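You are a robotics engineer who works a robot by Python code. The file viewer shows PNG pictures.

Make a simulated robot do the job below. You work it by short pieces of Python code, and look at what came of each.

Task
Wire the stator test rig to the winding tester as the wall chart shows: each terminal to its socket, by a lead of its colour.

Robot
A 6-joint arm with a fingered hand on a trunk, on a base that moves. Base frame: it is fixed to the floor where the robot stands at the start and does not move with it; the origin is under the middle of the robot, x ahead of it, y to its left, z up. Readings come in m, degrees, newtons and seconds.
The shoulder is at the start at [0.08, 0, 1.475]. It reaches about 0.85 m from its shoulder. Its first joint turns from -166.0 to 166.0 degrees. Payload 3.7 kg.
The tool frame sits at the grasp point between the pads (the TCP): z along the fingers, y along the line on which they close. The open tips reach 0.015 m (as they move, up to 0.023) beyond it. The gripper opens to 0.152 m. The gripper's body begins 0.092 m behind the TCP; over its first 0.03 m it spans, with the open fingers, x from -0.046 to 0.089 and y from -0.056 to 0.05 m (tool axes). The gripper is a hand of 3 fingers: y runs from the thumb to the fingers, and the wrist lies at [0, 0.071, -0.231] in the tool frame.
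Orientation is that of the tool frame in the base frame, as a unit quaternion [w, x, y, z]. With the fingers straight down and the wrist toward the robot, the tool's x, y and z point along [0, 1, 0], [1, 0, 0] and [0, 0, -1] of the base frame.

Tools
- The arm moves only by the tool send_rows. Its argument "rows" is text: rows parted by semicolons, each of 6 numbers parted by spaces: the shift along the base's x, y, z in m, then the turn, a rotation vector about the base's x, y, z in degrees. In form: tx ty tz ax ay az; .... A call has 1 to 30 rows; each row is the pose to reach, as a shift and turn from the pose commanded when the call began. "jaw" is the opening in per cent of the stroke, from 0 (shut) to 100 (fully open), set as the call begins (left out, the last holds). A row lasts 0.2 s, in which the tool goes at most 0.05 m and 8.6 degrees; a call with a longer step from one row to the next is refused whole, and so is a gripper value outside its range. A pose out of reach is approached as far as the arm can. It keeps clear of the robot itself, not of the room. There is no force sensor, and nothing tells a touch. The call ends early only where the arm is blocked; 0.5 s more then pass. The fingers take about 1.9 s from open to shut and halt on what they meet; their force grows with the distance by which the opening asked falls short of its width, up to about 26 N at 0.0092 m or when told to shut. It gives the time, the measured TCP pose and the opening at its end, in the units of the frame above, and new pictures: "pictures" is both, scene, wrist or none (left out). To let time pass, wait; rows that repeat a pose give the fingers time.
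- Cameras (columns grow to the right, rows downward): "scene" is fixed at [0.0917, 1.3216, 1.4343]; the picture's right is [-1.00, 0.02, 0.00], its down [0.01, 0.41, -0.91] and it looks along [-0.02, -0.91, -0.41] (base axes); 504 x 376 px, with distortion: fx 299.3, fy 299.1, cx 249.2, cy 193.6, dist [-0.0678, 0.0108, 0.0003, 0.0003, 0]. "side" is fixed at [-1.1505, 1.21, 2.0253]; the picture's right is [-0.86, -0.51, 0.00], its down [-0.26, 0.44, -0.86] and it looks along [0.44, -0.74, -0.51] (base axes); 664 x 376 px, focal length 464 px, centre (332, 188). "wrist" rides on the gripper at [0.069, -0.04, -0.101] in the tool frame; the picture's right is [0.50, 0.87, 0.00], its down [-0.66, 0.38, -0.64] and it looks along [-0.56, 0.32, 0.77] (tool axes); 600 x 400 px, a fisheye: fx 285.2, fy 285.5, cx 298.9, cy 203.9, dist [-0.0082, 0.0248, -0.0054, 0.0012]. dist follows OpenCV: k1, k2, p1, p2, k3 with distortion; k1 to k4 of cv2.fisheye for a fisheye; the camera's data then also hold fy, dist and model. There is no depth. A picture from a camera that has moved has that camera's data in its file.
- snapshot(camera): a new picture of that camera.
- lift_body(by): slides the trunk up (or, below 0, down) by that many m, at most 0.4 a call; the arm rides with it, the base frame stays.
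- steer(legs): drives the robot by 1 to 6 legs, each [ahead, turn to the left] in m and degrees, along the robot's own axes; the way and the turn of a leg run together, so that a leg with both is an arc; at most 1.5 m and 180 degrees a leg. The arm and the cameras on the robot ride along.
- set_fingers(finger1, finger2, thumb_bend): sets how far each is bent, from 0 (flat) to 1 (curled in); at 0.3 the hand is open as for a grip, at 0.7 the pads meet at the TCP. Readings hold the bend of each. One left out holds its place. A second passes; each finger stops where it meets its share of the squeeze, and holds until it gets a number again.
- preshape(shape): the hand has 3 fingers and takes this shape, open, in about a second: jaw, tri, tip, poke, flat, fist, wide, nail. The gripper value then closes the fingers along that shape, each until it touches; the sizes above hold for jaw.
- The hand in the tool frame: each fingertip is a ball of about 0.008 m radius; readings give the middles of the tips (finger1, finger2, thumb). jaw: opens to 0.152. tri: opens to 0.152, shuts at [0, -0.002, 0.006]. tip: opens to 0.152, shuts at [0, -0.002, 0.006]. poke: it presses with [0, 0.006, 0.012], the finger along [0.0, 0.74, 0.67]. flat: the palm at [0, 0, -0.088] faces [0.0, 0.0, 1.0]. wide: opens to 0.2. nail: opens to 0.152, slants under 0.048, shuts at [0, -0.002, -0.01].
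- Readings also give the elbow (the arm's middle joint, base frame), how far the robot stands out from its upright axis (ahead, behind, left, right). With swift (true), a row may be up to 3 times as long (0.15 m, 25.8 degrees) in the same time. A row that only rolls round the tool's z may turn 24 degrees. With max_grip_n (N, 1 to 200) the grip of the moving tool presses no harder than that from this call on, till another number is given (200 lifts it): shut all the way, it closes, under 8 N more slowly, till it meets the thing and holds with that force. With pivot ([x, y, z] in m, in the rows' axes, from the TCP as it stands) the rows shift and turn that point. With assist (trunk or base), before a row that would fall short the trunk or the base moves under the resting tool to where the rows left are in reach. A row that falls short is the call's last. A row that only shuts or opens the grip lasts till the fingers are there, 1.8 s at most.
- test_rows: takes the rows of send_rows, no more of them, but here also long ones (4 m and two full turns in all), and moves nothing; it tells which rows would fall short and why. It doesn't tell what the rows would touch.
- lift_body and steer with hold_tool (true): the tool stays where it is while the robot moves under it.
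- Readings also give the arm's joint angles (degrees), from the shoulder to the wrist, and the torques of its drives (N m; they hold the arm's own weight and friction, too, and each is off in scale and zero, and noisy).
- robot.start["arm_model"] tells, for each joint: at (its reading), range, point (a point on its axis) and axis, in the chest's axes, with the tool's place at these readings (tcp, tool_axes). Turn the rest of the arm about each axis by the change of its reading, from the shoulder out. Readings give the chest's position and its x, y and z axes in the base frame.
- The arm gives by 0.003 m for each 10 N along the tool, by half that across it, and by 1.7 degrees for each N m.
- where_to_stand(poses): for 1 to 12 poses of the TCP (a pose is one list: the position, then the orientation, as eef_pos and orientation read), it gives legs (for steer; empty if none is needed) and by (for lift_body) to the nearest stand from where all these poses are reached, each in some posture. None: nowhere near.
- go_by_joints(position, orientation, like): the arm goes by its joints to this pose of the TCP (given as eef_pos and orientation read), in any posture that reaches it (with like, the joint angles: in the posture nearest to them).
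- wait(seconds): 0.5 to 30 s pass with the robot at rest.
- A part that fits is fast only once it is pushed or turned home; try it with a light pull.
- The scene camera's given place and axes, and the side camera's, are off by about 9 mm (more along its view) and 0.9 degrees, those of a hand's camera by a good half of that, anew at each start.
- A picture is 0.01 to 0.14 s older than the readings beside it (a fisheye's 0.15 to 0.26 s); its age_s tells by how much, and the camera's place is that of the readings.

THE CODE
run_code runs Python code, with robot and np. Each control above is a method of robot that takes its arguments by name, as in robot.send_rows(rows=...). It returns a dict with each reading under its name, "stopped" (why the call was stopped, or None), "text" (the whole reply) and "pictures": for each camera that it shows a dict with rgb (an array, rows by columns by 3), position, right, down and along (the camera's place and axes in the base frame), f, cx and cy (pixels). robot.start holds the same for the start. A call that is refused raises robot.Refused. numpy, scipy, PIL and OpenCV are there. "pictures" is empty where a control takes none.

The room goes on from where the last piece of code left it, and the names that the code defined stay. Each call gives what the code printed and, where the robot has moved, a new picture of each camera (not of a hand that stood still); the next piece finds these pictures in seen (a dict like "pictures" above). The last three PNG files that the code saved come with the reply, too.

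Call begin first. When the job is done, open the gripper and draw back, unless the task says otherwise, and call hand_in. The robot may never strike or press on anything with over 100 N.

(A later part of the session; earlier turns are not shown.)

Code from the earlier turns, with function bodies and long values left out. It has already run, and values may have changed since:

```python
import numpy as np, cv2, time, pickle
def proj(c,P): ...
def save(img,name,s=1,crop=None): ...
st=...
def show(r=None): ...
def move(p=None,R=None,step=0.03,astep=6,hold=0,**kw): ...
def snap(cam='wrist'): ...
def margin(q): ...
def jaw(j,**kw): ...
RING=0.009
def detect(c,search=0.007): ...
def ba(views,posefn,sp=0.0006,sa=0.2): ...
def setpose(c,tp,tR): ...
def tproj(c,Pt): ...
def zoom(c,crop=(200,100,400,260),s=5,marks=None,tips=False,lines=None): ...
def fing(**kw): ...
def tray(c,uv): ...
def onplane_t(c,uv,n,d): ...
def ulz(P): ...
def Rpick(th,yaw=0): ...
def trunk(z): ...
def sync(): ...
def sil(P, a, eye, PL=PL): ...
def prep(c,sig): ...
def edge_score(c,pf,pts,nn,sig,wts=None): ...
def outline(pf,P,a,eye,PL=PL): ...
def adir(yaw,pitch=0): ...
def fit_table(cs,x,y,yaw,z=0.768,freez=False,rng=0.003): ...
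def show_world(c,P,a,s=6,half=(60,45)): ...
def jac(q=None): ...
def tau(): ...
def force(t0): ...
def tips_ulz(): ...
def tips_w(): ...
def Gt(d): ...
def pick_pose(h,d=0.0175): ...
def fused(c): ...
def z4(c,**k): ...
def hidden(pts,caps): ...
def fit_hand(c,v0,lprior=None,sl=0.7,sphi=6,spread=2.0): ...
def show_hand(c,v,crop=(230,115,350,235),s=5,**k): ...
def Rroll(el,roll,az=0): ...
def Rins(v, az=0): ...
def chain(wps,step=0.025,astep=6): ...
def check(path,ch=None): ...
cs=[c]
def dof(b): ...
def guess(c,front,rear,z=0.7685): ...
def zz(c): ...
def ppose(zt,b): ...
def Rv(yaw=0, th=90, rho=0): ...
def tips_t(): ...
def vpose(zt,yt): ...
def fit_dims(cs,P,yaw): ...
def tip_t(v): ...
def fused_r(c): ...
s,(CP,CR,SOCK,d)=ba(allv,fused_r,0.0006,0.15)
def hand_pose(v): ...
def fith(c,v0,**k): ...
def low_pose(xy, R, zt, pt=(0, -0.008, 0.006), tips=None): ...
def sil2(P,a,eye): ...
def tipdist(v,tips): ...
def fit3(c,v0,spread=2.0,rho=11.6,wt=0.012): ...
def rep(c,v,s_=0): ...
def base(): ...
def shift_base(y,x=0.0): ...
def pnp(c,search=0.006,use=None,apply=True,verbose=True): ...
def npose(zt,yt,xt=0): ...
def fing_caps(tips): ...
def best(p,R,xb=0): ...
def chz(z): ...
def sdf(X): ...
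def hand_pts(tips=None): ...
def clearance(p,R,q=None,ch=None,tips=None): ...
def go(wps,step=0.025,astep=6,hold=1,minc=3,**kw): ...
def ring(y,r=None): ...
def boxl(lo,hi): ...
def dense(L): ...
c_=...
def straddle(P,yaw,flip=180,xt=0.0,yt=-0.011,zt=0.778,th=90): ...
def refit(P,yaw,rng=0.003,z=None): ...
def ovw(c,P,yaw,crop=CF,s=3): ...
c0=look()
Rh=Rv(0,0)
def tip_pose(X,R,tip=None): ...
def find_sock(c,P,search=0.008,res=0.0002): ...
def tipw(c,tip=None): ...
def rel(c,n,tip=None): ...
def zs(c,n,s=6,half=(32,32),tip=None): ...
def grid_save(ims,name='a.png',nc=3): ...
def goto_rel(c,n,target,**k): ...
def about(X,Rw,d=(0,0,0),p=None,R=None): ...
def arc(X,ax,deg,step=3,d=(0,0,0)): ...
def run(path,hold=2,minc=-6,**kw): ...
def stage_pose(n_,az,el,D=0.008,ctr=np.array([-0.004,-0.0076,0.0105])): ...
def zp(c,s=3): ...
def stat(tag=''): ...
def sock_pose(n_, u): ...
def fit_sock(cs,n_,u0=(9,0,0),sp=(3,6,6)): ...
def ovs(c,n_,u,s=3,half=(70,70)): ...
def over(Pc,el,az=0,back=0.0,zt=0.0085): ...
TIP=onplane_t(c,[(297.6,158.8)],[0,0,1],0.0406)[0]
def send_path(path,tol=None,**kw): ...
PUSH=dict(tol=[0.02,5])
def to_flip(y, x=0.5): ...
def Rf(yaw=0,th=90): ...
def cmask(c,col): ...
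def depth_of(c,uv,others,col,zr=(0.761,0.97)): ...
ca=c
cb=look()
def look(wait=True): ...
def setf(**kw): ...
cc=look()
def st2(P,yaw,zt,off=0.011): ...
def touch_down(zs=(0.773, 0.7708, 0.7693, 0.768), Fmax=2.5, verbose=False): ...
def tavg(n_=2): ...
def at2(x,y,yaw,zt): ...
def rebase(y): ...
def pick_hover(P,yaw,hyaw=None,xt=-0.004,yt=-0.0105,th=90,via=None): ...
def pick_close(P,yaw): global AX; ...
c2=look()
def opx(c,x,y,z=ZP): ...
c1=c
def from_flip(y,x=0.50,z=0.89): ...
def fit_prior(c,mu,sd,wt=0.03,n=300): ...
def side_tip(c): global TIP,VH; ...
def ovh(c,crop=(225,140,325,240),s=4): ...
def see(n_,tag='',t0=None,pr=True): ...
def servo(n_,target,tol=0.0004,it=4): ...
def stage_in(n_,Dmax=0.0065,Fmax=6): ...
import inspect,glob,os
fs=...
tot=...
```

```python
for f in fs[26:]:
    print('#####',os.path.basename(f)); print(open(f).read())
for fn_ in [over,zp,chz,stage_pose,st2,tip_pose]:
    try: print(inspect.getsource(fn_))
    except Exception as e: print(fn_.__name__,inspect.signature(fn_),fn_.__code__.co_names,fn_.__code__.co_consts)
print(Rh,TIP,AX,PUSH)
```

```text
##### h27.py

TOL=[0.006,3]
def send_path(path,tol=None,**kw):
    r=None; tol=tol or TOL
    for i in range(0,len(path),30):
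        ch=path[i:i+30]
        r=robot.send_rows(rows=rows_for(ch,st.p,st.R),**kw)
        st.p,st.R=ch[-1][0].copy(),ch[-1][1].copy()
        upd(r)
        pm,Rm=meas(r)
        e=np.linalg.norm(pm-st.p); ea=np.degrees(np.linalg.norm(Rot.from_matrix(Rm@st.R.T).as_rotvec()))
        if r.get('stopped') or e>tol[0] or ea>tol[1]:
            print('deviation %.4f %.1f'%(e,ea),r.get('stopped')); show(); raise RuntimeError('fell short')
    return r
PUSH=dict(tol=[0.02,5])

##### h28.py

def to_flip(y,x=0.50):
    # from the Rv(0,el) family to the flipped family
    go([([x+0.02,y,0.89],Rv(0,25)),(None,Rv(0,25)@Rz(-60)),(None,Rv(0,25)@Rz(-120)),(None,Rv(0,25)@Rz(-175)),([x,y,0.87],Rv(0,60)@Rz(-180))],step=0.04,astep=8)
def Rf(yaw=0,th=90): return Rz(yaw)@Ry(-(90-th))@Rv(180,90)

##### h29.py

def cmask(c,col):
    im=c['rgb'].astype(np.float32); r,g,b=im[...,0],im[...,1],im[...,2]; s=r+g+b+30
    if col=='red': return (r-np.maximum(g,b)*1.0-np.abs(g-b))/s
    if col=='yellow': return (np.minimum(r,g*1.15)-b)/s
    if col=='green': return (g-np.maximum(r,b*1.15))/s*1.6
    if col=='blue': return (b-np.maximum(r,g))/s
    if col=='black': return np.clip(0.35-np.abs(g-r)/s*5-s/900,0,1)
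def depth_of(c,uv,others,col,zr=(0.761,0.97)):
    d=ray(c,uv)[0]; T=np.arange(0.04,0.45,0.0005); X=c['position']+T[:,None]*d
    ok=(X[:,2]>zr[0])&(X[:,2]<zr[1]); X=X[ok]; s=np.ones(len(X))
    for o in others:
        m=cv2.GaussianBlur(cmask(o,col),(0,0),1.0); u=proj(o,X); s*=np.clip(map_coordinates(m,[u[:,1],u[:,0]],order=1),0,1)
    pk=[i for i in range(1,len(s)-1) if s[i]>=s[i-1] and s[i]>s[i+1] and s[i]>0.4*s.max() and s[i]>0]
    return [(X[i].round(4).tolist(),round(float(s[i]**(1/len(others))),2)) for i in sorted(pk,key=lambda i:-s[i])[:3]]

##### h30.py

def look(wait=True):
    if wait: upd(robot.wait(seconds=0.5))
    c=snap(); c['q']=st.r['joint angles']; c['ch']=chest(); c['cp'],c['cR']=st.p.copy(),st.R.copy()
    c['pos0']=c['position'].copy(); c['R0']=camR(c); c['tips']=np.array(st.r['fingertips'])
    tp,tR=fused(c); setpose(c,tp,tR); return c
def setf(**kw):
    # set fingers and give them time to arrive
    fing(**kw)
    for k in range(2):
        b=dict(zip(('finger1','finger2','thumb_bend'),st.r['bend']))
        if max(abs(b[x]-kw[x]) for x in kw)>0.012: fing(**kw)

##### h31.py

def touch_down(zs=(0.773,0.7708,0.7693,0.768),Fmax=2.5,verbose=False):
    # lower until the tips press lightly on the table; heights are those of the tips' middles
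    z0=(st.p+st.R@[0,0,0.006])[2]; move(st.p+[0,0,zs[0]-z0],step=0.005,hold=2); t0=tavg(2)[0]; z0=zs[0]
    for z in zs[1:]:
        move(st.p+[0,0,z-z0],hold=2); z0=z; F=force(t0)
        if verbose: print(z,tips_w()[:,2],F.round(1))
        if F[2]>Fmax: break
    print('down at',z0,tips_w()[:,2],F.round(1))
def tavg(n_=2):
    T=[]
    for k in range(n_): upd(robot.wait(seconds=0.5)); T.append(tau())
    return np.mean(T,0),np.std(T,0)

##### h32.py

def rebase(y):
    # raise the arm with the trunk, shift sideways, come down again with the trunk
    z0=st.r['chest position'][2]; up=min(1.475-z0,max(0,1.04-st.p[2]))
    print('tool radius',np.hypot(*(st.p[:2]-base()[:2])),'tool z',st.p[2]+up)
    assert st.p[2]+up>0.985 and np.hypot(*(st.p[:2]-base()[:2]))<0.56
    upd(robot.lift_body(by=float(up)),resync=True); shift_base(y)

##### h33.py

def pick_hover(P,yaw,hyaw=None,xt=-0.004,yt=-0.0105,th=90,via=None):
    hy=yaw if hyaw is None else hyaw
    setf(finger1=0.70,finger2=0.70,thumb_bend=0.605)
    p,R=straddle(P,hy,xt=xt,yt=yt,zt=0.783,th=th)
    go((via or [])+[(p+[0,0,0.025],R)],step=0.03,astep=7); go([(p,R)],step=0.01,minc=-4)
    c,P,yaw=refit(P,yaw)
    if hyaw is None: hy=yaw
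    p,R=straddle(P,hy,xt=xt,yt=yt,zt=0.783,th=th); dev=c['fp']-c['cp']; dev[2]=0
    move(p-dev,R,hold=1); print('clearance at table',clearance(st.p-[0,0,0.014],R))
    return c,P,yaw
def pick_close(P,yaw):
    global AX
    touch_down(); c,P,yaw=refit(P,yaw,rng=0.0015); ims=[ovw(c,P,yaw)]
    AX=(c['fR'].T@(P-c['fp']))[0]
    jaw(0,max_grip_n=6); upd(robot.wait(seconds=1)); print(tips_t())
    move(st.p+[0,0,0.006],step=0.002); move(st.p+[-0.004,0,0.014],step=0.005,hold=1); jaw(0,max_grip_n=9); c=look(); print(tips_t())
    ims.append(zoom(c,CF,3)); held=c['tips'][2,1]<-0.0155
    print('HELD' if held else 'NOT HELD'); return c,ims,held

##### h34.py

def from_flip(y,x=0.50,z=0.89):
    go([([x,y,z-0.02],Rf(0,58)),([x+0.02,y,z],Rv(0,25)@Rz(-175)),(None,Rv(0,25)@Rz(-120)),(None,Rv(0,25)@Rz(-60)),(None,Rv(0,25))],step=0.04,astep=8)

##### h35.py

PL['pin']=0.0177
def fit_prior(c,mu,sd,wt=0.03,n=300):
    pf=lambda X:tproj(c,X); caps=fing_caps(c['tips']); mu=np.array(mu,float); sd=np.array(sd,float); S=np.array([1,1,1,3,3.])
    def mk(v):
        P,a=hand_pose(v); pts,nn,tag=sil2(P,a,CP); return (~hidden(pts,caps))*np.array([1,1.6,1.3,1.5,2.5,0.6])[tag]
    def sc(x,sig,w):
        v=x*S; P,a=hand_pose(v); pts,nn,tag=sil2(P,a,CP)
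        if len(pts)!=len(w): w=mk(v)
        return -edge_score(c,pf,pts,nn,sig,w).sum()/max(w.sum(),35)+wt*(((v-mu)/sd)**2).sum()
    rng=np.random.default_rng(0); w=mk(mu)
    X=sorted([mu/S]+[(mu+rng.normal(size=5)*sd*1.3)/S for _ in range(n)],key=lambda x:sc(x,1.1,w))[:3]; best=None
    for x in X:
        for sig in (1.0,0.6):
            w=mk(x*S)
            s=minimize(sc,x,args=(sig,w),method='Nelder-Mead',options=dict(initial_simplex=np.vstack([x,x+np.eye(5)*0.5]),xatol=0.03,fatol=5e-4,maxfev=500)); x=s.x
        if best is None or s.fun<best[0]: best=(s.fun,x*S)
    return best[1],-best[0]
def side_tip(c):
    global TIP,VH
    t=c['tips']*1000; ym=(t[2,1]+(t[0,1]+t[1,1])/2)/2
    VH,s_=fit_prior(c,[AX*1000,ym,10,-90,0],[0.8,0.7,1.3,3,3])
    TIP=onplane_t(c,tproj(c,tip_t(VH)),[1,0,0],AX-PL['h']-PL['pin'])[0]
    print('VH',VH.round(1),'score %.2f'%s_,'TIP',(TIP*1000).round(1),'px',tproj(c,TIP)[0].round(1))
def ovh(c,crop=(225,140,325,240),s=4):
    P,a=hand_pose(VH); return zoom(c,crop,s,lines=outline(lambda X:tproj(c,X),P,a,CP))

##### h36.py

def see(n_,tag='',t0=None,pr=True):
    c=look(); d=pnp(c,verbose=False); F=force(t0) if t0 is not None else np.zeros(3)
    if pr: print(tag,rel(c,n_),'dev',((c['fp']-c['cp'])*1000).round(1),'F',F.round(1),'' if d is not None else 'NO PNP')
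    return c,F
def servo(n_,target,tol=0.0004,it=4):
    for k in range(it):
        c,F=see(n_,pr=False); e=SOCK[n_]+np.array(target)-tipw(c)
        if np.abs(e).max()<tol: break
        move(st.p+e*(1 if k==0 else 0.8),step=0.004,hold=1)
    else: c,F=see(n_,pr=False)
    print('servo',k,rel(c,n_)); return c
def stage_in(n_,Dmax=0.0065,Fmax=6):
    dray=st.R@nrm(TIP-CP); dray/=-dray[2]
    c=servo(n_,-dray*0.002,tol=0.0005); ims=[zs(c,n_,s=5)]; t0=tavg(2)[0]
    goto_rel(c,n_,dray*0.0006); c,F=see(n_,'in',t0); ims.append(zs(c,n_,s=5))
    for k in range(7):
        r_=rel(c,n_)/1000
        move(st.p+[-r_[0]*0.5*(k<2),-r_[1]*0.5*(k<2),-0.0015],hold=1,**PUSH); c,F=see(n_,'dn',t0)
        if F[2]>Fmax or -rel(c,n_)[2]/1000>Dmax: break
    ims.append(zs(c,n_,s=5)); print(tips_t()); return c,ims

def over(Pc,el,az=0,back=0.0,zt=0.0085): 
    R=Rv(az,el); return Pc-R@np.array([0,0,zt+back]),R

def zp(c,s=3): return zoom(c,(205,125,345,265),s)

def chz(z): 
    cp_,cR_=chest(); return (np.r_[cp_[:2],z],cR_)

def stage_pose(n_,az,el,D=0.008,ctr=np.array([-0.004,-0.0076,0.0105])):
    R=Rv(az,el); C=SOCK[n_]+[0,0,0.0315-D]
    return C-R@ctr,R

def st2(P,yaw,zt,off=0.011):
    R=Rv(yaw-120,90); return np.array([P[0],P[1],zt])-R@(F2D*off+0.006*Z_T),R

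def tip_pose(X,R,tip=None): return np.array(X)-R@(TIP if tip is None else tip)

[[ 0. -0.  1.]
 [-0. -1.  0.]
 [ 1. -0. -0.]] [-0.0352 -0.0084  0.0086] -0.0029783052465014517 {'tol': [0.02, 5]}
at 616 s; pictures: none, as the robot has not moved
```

```python
for f in fs[:8]:
    print('#####',os.path.basename(f)); print(open(f).read())
```

```text
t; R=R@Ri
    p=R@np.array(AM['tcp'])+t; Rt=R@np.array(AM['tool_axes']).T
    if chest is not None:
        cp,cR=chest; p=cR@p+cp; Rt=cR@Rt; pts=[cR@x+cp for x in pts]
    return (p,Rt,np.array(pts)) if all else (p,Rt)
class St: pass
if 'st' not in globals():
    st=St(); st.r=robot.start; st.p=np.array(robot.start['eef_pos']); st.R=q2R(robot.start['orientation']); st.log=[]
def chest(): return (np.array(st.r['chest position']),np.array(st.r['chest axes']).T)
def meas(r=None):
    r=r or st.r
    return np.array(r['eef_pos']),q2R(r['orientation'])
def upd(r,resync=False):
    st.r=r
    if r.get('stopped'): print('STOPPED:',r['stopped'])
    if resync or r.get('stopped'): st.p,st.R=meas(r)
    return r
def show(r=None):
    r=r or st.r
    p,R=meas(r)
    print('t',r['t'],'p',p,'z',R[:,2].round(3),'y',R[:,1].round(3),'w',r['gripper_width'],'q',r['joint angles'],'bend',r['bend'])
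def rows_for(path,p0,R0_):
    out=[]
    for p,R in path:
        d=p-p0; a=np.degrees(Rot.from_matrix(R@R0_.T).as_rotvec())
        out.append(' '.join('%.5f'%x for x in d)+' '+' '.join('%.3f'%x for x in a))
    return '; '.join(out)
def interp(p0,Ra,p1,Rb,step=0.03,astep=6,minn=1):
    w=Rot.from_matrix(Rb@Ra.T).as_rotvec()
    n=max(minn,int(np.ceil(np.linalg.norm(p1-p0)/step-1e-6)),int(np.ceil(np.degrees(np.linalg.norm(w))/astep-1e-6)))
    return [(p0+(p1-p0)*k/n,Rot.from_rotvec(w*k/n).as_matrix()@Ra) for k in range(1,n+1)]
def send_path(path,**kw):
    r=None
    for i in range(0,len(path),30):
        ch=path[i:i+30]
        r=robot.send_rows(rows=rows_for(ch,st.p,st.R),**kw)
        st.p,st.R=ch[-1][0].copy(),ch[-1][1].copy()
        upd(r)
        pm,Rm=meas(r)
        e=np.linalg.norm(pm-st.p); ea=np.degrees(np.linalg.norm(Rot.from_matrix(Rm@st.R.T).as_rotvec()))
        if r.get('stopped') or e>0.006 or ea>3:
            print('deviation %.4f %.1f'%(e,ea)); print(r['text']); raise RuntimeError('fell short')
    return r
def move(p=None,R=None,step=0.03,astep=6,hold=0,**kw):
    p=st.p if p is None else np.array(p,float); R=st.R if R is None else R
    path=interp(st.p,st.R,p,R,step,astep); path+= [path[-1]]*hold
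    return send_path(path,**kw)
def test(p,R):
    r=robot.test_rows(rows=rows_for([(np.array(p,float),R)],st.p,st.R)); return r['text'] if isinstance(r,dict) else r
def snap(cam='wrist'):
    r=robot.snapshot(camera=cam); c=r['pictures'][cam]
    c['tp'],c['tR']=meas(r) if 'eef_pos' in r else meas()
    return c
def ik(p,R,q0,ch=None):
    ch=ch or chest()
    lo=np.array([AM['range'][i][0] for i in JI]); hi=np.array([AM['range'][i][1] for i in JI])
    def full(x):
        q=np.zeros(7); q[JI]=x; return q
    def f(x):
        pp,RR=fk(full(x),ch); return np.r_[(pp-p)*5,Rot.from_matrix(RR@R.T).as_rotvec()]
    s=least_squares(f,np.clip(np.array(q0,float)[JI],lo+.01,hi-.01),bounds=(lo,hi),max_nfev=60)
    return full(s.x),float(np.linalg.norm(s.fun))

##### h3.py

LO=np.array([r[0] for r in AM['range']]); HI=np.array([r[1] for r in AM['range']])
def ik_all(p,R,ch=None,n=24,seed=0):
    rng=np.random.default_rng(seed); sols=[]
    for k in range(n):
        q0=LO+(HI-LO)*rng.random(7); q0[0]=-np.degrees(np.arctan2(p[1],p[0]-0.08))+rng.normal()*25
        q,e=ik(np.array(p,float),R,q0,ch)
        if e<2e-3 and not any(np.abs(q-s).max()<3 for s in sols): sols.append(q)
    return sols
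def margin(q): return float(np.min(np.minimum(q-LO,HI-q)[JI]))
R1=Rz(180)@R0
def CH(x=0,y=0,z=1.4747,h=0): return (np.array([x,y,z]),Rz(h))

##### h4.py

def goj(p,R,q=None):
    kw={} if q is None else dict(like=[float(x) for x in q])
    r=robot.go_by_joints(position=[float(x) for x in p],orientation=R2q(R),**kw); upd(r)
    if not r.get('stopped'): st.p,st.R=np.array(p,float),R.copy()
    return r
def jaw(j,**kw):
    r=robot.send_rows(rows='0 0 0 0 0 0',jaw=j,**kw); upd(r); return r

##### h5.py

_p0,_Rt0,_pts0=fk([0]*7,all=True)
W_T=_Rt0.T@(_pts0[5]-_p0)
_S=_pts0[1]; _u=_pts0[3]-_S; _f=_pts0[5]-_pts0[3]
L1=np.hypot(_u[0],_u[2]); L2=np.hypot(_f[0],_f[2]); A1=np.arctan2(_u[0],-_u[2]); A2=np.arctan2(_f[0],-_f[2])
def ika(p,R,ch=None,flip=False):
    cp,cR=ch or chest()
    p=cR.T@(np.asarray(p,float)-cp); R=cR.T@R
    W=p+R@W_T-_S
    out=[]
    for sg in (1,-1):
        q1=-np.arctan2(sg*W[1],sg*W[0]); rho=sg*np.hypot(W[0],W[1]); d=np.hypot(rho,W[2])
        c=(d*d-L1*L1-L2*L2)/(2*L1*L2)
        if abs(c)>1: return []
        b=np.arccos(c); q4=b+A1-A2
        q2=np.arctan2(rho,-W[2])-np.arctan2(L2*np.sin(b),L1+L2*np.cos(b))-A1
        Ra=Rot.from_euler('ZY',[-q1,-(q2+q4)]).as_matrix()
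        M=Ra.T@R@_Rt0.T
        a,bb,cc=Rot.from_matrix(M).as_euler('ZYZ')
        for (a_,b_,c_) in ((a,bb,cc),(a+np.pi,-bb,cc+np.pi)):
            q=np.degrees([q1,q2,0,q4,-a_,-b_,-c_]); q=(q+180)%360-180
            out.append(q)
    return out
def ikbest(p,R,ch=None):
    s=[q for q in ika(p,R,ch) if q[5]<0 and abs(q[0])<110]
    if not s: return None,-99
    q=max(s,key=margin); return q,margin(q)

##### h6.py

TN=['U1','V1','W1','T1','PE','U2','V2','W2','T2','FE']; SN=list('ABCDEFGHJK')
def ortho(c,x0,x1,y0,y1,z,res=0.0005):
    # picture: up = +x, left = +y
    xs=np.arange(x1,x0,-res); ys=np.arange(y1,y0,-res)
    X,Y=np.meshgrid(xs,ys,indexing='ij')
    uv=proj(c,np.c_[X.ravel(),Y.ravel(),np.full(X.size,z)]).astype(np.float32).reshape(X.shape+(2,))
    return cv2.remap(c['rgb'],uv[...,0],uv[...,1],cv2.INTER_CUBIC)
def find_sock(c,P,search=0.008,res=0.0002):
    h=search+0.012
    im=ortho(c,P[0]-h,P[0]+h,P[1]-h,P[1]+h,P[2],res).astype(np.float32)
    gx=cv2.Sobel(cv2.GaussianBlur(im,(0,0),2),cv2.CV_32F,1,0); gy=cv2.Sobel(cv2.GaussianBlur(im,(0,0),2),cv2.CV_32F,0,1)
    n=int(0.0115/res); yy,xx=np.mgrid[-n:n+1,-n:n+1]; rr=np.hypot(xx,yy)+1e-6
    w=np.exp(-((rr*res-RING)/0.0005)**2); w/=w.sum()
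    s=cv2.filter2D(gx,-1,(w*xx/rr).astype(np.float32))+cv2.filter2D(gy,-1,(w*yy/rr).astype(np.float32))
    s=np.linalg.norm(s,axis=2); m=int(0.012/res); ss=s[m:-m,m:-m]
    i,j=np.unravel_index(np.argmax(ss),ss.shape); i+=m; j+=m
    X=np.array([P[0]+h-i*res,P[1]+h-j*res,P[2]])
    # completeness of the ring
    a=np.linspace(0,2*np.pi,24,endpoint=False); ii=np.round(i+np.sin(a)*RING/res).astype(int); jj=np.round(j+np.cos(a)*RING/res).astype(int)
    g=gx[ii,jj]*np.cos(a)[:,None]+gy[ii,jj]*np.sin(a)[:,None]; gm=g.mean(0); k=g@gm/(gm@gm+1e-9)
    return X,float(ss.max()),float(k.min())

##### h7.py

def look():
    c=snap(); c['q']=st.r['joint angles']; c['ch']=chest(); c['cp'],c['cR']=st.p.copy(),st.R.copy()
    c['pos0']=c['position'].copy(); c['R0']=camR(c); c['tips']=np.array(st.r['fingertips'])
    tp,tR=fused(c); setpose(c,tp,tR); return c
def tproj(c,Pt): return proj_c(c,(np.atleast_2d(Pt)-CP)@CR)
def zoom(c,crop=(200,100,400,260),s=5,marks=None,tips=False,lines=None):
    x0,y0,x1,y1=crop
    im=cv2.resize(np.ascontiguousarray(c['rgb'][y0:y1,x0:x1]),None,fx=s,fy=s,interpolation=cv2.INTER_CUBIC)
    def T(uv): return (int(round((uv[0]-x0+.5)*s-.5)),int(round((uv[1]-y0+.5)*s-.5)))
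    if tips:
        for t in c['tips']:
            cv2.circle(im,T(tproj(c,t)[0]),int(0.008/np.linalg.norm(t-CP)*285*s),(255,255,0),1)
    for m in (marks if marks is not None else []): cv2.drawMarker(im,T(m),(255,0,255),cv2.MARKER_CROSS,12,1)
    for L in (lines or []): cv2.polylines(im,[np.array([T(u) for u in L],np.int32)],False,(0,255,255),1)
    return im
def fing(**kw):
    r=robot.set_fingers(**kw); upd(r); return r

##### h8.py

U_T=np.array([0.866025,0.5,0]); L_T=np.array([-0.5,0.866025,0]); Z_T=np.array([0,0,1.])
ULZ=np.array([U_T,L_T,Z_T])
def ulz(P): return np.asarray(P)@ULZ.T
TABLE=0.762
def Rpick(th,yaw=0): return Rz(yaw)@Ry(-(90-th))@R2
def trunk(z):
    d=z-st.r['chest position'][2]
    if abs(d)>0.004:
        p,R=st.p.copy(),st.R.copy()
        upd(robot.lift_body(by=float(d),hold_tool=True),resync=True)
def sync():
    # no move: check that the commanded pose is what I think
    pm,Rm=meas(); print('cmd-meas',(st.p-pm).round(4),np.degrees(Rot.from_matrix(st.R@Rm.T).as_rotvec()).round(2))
at 616 s; pictures: none, as the robot has not moved
```

```python
for f in fs[14:19]:
    print('#####',os.path.basename(f)); print(open(f).read())
c,F=see('U2','now'); print(tips_t()); save(c['rgb'],'a.png'); save(zs(c,'U2',s=6,half=(50,50)),'b.png'); show()
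```

```text
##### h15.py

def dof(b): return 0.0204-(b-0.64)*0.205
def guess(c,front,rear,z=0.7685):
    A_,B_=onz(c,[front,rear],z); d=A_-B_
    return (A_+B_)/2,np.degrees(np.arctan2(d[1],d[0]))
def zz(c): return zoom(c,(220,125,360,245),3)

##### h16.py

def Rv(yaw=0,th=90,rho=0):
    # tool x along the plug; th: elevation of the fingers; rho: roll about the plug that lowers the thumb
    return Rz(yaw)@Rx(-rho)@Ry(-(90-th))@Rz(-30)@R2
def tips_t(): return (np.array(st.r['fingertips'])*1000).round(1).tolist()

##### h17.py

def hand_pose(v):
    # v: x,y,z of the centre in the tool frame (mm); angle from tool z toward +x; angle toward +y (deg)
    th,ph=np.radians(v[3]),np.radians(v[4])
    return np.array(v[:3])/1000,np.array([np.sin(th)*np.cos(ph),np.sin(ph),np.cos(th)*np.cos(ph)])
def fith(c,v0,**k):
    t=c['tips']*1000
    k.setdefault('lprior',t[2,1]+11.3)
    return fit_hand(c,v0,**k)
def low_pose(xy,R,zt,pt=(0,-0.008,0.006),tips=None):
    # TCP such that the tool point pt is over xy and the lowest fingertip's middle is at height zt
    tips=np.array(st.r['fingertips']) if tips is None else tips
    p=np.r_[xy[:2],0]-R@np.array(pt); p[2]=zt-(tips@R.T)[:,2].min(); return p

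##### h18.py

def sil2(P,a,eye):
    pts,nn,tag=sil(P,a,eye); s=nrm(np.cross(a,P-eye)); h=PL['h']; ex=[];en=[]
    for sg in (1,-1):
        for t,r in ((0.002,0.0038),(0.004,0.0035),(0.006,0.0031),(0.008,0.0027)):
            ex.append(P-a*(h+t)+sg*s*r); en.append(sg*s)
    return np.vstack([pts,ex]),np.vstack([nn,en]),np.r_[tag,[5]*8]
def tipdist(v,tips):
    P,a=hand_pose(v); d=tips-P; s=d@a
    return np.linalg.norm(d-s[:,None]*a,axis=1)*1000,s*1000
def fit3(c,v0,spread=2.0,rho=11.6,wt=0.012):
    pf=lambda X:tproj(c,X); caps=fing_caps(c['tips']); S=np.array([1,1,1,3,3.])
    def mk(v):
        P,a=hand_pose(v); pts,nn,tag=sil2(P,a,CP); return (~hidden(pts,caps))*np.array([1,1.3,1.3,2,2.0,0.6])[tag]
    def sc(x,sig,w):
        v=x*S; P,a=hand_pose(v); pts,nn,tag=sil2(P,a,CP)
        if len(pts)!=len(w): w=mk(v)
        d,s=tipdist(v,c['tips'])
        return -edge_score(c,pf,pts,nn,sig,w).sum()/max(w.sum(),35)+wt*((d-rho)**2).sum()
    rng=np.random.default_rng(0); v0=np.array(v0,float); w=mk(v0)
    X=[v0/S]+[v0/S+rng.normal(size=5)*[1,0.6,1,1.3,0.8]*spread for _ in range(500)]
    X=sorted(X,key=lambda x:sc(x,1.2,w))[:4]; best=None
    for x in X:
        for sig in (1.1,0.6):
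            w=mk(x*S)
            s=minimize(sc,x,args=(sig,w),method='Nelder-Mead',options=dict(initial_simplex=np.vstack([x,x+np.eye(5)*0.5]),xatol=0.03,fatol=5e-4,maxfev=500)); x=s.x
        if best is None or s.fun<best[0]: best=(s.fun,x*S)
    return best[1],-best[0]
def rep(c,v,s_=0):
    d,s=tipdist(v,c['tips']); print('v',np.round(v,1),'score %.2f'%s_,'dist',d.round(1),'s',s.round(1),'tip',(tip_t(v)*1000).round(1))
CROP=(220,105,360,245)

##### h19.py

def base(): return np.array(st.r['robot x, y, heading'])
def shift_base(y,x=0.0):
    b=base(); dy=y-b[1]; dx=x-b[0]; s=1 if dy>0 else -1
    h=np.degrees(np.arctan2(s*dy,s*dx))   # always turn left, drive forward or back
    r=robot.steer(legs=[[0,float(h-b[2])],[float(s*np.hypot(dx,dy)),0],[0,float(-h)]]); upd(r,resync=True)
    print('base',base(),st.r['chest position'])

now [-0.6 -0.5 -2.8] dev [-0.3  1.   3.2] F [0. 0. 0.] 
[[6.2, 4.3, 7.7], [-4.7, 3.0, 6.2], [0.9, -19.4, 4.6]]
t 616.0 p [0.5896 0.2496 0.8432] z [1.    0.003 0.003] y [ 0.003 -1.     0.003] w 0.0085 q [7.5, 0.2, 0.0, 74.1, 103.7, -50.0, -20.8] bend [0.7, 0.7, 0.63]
at 616 s; pictures: scene, wrist, side, a.png, b.png
```

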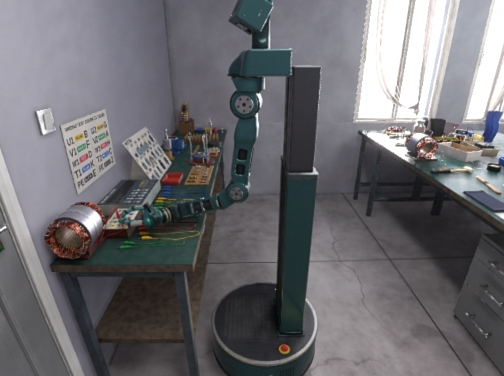

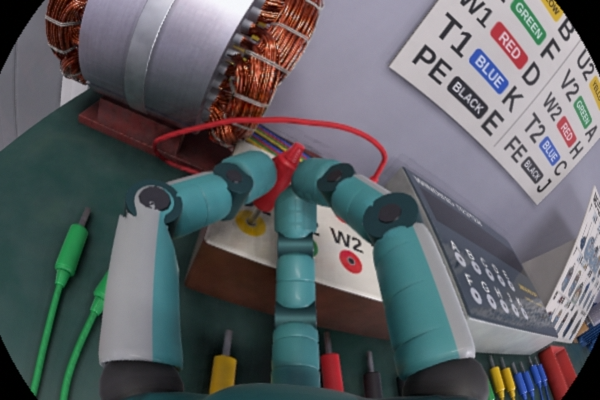

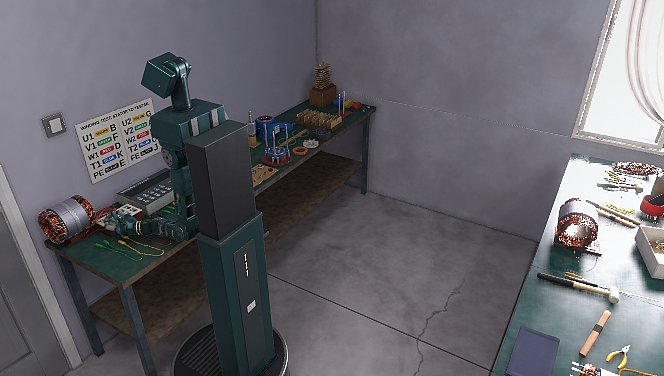

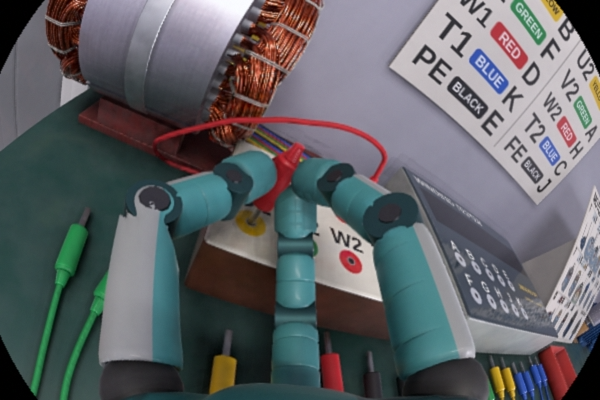

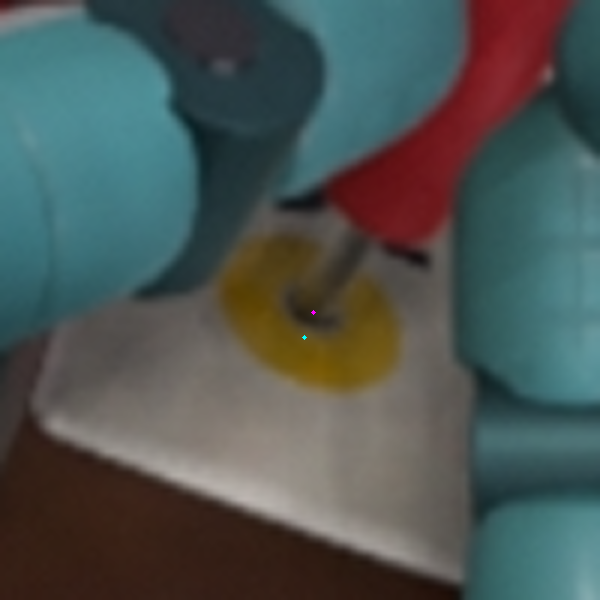

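```python
u,s_=fit_sock([c],'U2',u0=(3,0,0),sp=(1.5,5,5)); print(u,s_)
ims=[ovs(c,'U2',u,s=4,half=(55,55))]
t0=tavg(2)[0]
move(st.p+[0,0,-0.0012],hold=2,**PUSH); c,F=see('U2','more',t0); print(tips_t())
u,s_=fit_sock([c],'U2',u0=u,sp=(1.5,4,4)); print(u,s_); ims.append(ovs(c,'U2',u,s=4,half=(55,55)))
move(st.p+[0,0,0.0038],hold=2,**PUSH); c,F=see('U2','eased',t0); print(tips_t())
u,s_=fit_sock([c],'U2',u0=u,sp=(1.5,4,4)); print(u,s_); ims.append(ovs(c,'U2',u,s=4,half=(55,55)))
grid_save(ims)
```

```text
[-0.0227 -2.0774  2.7501] 2.583833445091589
more [-0.5 -0.7 -3.4] dev [-0.3  0.8  3.8] F [-0.3 -0.2  2.3] 
[[6.2, 4.3, 7.7], [-4.7, 3.0, 6.2], [0.9, -19.4, 4.6]]
[ 0.9315 -2.4725  2.473 ] 2.581263430763437
eased [-0.8 -0.2 -2.9] dev [-0.4  1.3  0.5] F [-0.2 -0.1 -5. ] 
[[6.2, 4.3, 7.7], [-5.3, 3.4, 7.0], [0.9, -19.4, 4.6]]
[ 0.5908 -3.0474  2.277 ] 2.516566467802725
at 619 s; pictures: scene, wrist, side, a.png
```

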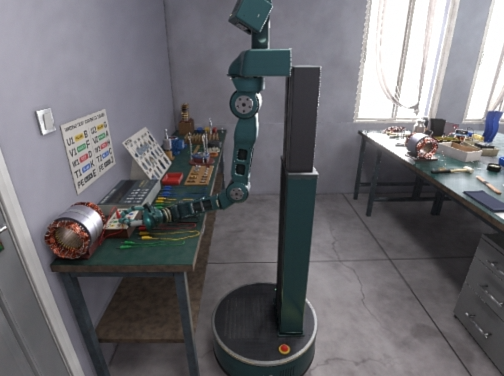

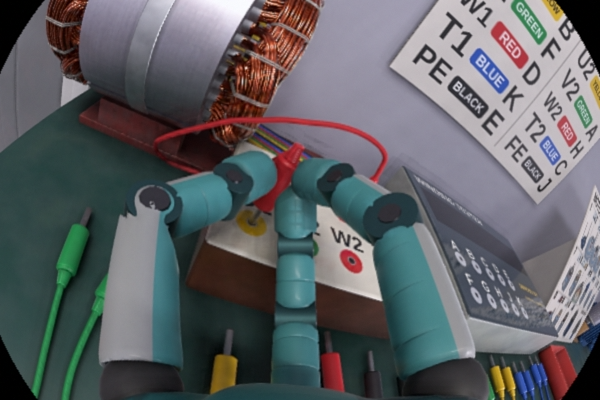

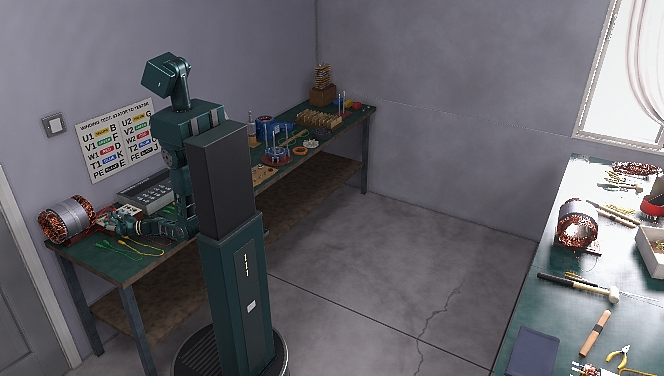

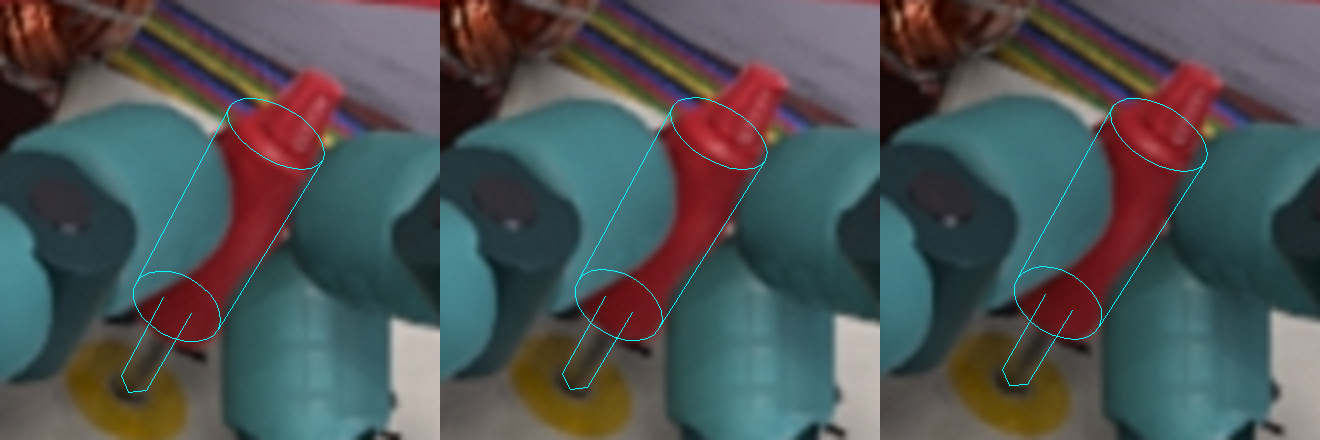

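```python
t0=tavg(2)[0]
run(arc(SOCK['U2'],[0,1,0],6,step=2,d=(0,0,-0.0008)),**PUSH); c,F=see('U2','pitched',t0); print(tips_t())
ims=[]
for k in range(2):
    move(st.p+[0,0,-0.0015],hold=2,**PUSH); c,F=see('U2','dn',t0); print(tips_t())
    u,s_=fit_sock([c],'U2',u0=(3,2,2),sp=(1.5,4,4)); print(u,s_); ims.append(ovs(c,'U2',u,s=4,half=(55,55)))
    if F[2]>6: break
grid_save(ims)
```

```text
pitched [-0.8 -0.2 -3. ] dev [-0.3  1.2  1.1] F [-0.9  0.2  1. ] 
[[6.2, 4.3, 7.7], [-5.3, 3.4, 7.0], [0.9, -19.4, 4.6]]
dn [-0.8 -0.3 -3.7] dev [-0.4  1.   1.9] F [-0.4  0.3  2.6] 
[[6.2, 4.3, 7.7], [-5.3, 3.4, 7.0], [0.9, -19.4, 4.6]]
[3.3493 3.5902 2.3418] 2.6233644742794384
dn [-0.6 -0.1 -4.5] dev [-0.2  1.2  2.6] F [-0.7  0.2  4. ] 
[[6.2, 4.3, 7.7], [-5.3, 3.4, 7.0], [0.9, -19.4, 4.6]]
[1.4572 2.7638 2.4195] 2.5874941220418908
at 626 s; pictures: scene, wrist, side, a.png
```

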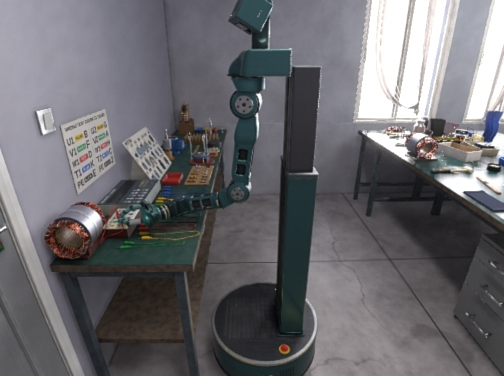

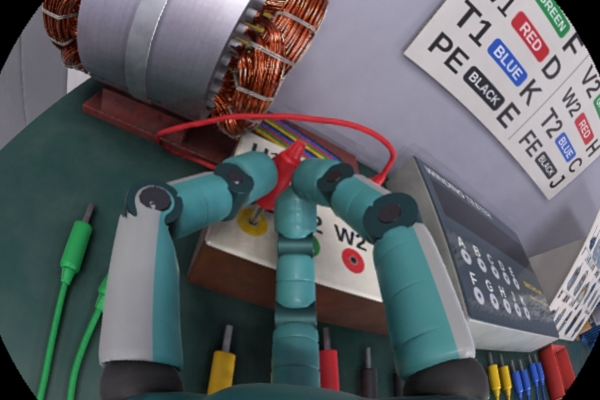

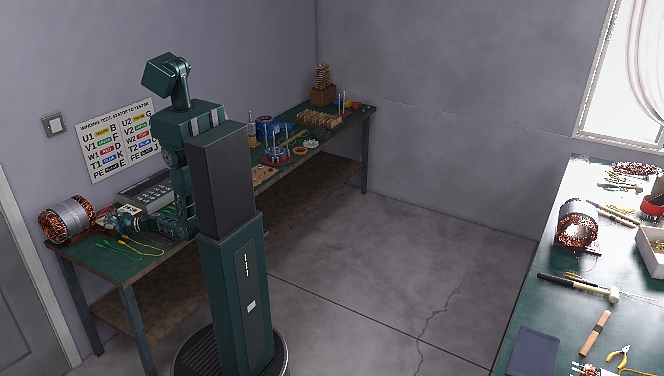

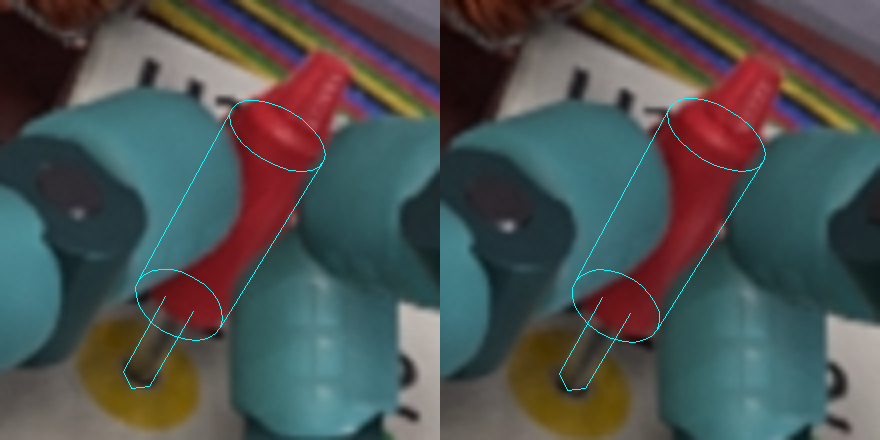

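```python
jaw(0,max_grip_n=14); c,F=see('U2','grip',t0); print(tips_t()); ims=[zoom(c,(225,130,325,240),4)]
for k in range(2):
    move(st.p+[0,0,-0.0015],hold=2,**PUSH); c,F=see('U2','dn',t0); print(tips_t())
    u,s_=fit_sock([c],'U2',u0=(3,2,2),sp=(1.5,4,4)); print(u,s_); ims.append(zoom(c,(225,130,325,240),4,marks=[proj(c,SOCK['U2'])[0]]))
    if F[2]>7: break
grid_save(ims)
```

```text
grip [-0.6 -0.1 -4.5] dev [-0.2  1.2  2.6] F [-1.6  0.3  4.1] 
[[6.2, 4.3, 7.7], [-5.3, 3.4, 7.0], [0.9, -19.4, 4.6]]
dn [-0.8 -0.  -4.6] dev [-0.4  1.3  4. ] F [-1.3  0.8  5.8] 
[[6.2, 4.3, 7.7], [-5.3, 3.4, 7.0], [0.9, -19.4, 4.6]]
[2.5019 0.7421 3.7262] 2.6051131483855157
dn [-0.8 -0.1 -5. ] dev [-0.4  1.2  5.1] F [-1.2  0.6  7.7] 
[[6.2, 4.3, 7.7], [-5.1, 3.2, 7.1], [0.9, -19.4, 4.6]]
[1.1759 2.1341 2.5434] 2.5289588037009754
at 629 s; pictures: scene, wrist, side, a.png
```

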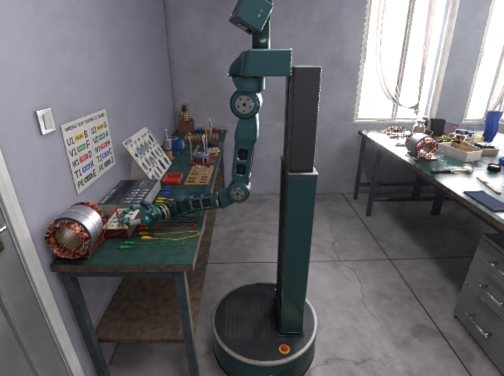

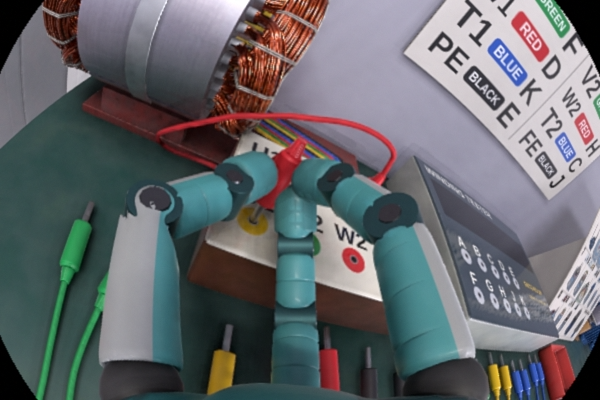

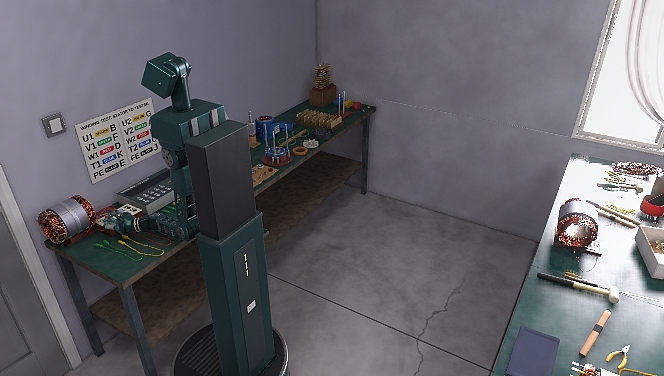

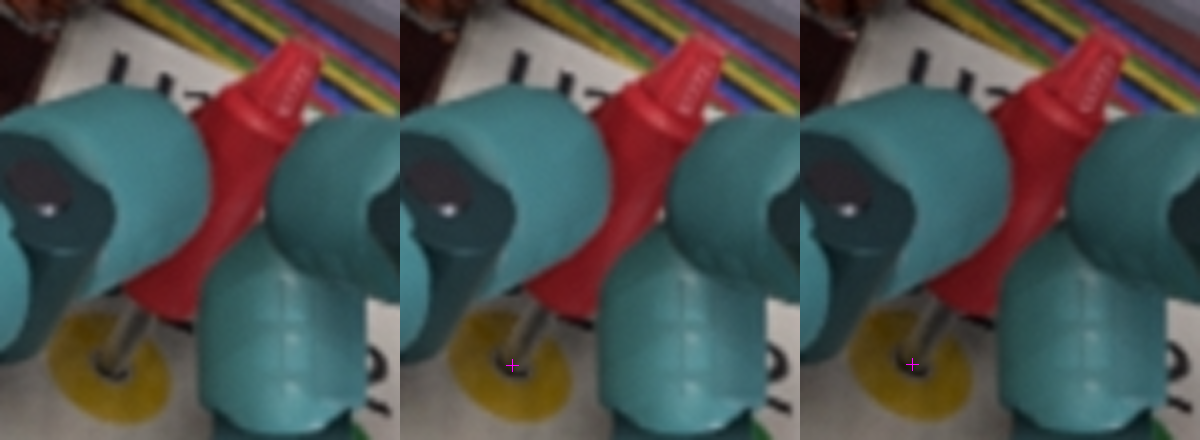

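```python
move(st.p+[0,0,0.002],hold=1,**PUSH); p0=st.p.copy(); ims=[]
for d in ([-0.0015,0,0],[-0.0005,0.0012,0],[0.0008,0,0],[-0.0005,-0.0015,0],[-0.0005,0,0]):
    move(p0+d,hold=2,**PUSH); c,F=see('U2',str(d),t0); ims.append(zoom(c,(235,135,315,240),4,marks=[proj(c,SOCK['U2'])[0]]))
print(tips_t()); grid_save(ims,nc=5)
```

```text
[-0.0015, 0, 0] [-1.8 -0.1 -5.3] dev [0.1 1.2 2.9] F [-0.7  0.9  3.8] 
[-0.0005, 0.0012, 0] [-1.5  0.4 -5.3] dev [-0.5  0.6  2.9] F [-2.  -0.8  3.8] 
[0.0008, 0, 0] [-1.1  0.5 -5.1] dev [-1.4  1.9  3. ] F [-2.3  0.4  3.6] 
[-0.0005, -0.0015, 0] [-1.2 -1.  -5.4] dev [-0.3  1.8  2.7] F [-0.9  1.9  3.4] 
[-0.0005, 0, 0] [-1.  -0.3 -5.3] dev [-0.1  1.1  2.9] F [-1.8 -0.3  3.7] 
[[6.2, 4.3, 7.7], [-5.1, 3.2, 7.1], [0.3, -18.0, 4.4]]
at 638 s; pictures: scene, wrist, side, a.png
```

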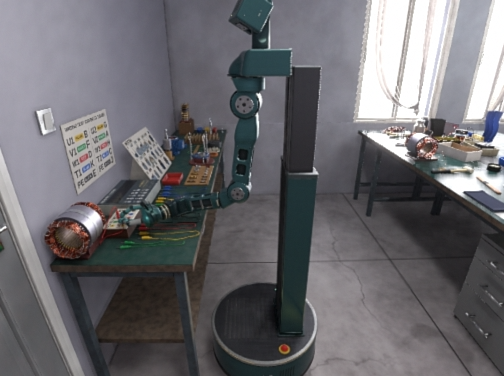

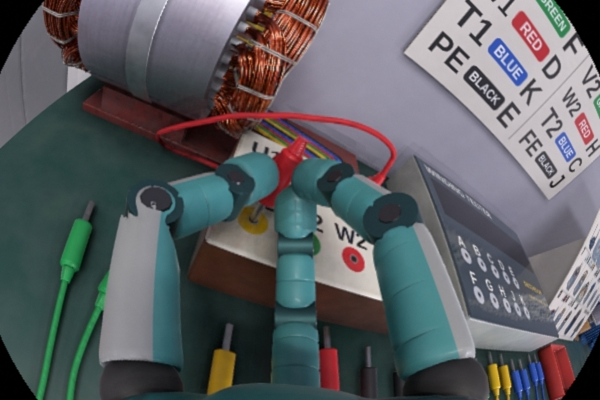

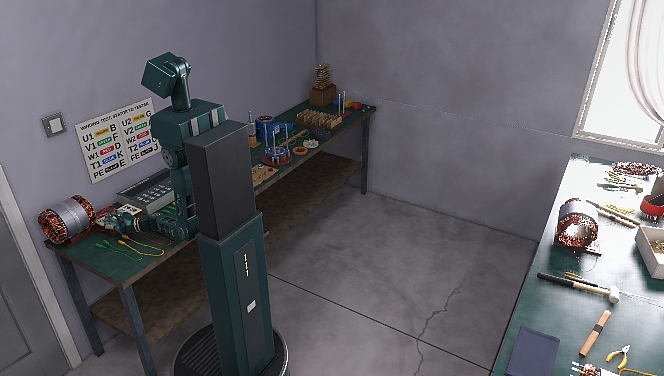

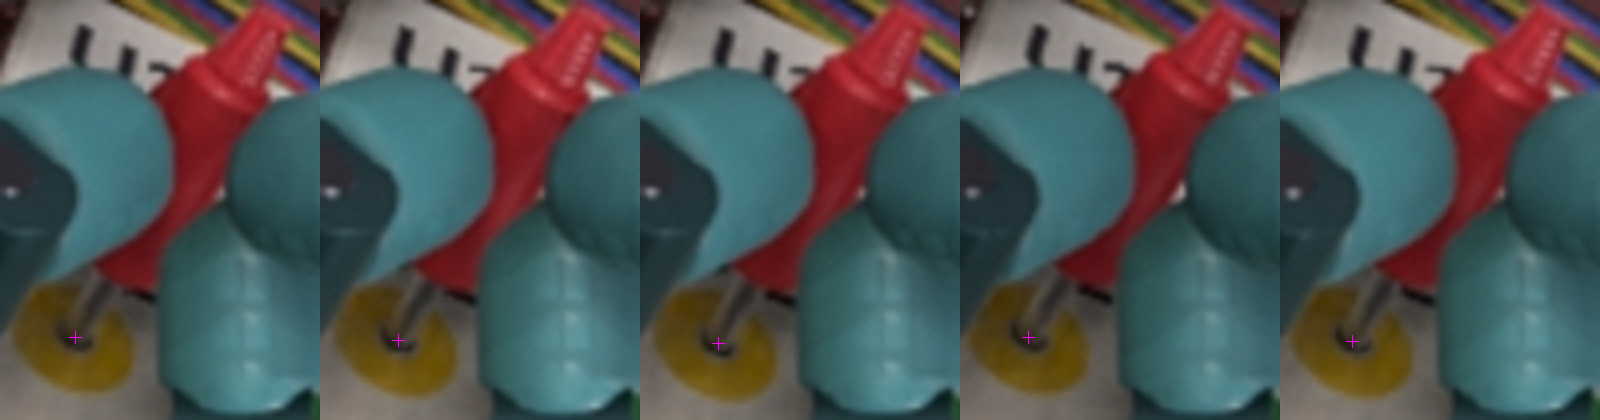

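```python
def avg_look(n_=5):
    c=look(); A=[c['rgb'].astype(np.float32)]+[snap()['rgb'].astype(np.float32) for k in range(n_-1)]
    c['rgb']=np.mean(A,0).round().astype(np.uint8); return c
c=avg_look(5); pnp(c)
def circ(X,r): 
    e=np.linspace(0,2*np.pi,30); return np.array(X)+r*np.c_[np.cos(e),np.sin(e),0*e]
def bright(im,g=0.6): return (255*(im/255.)**g).astype(np.uint8)
cr=(236,190,286,240)
a=bright(zoom(c,cr,12)); b=bright(zoom(c,cr,12,lines=[proj(c,circ(SOCK['U2'],r)) for r in (0.002,RING)]))
grid_save([a,b]); print(RING)
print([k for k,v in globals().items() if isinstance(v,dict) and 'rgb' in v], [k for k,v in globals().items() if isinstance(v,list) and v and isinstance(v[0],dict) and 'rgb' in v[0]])
```

```text
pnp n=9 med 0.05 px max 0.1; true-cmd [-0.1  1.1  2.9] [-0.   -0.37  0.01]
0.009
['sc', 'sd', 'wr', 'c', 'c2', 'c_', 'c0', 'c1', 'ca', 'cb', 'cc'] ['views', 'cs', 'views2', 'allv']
at 638 s; pictures: scene, wrist, side, a.png
```

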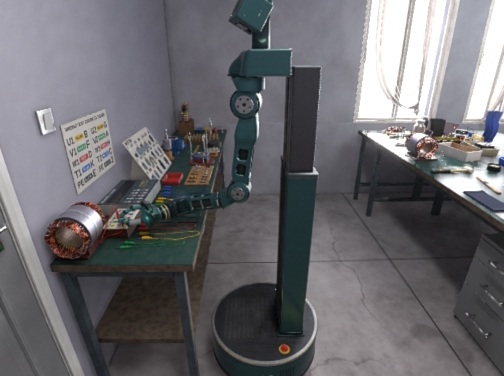

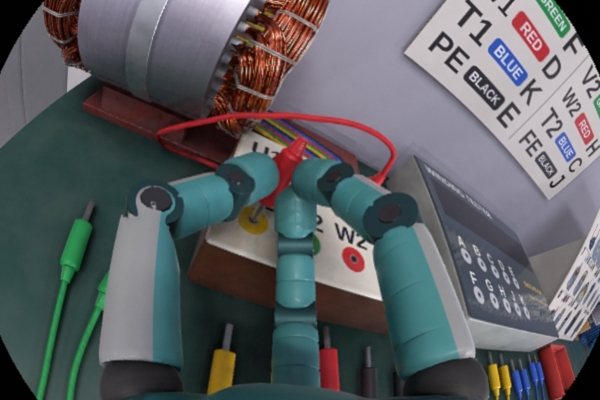

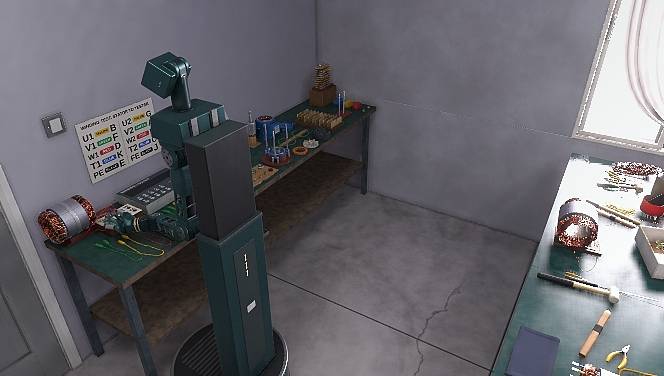

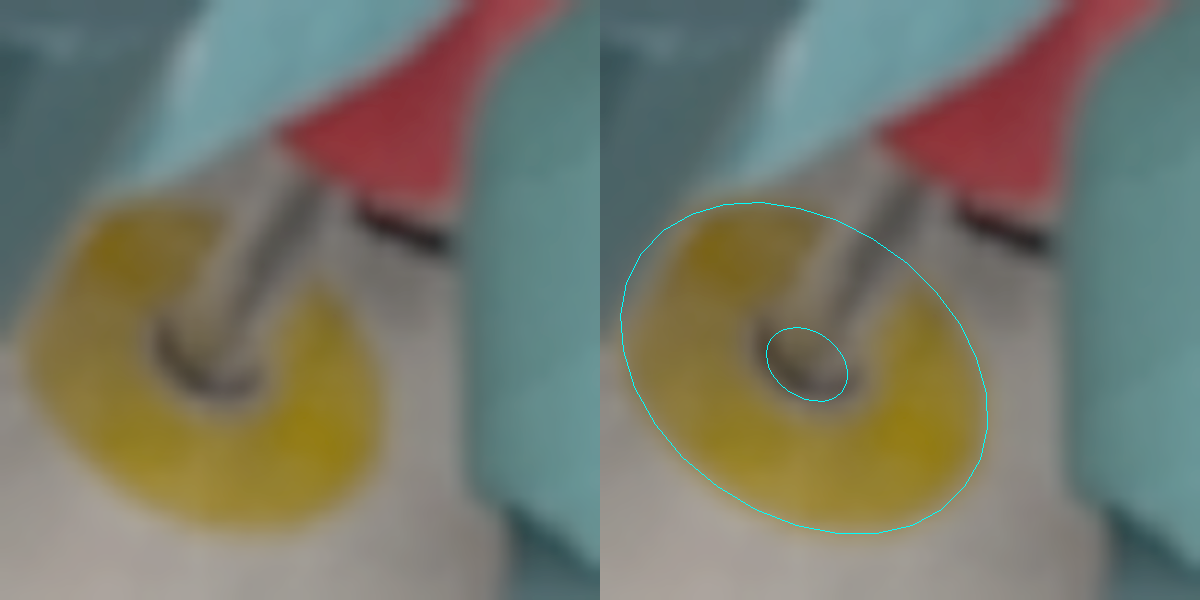

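```python
ims=[]
for nm,cx in [('ca',ca),('cb',cb),('cc',cc),('c0',c0),('c1',c1),('c2',c2),('c_',c_)]+[('cs%d'%i,x) for i,x in enumerate(cs)]:
    if 'fp' not in cx: print(nm,'nofp'); continue
    print(nm,cx['fp'].round(4),cx['fR'][:,2].round(2),(cx['tips']*1000).round(0).tolist())
    ims.append(cv2.putText(cv2.resize(cx['rgb'][100:300,150:450].copy(),None,fx=1.5,fy=1.5),nm,(5,20),0,0.7,(255,255,255),2))
grid_save(ims,nc=3)
```

```text
ca [0.5003 0.2009 0.8301] [ 0.17  0.   -0.99] [[52.0, 30.0, 7.0], [-53.0, 29.0, 7.0], [-0.0, -61.0, 6.0]]
cb [0.5354 0.2351 0.8506] [ 0.08  0.02 -1.  ] [[52.0, 30.0, 7.0], [-53.0, 29.0, 7.0], [-0.0, -61.0, 6.0]]
cc [0.5002 0.2905 0.8411] [ 0.33  0.   -0.94] [[52.0, 30.0, 7.0], [-53.0, 29.0, 7.0], [-0.0, -61.0, 6.0]]
c0 [0.505  0.4116 0.7934] [-0. -0. -1.] [[6.0, 4.0, 7.0], [-6.0, 3.0, 8.0], [-0.0, -19.0, 6.0]]
c1 [0.5562 0.4235 0.7815] [ 0.07  0.05 -1.  ] [[4.0, 3.0, 9.0], [-5.0, 3.0, 8.0], [0.0, -11.0, 6.0]]
c2 [0.5074 0.3758 0.8205] [ 0.15  0.09 -0.99] [[46.0, 27.0, 6.0], [-46.0, 28.0, 6.0], [0.0, -54.0, 6.0]]
c_ [0.6002 0.0788 0.9011] [ 0.65 -0.01 -0.76] [[18.0, 10.0, 6.0], [-17.0, 10.0, 6.0], [0.0, -20.0, 6.0]]
cs0 [0.4901 0.2196 0.8705] [ 0.64  0.01 -0.77] [[72.0, 42.0, 6.0], [-73.0, 42.0, 6.0], [0.0, -84.0, 6.0]]
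cs1 [0.5203 0.1494 0.8703] [ 0.36 -0.21 -0.91] [[72.0, 42.0, 6.0], [-73.0, 42.0, 6.0], [0.0, -84.0, 6.0]]
cs2 [0.5003 0.3793 0.8604] [ 0.57  0.   -0.82] [[72.0, 42.0, 6.0], [-73.0, 42.0, 6.0], [0.0, -84.0, 6.0]]
at 638 s; pictures: a.png
```

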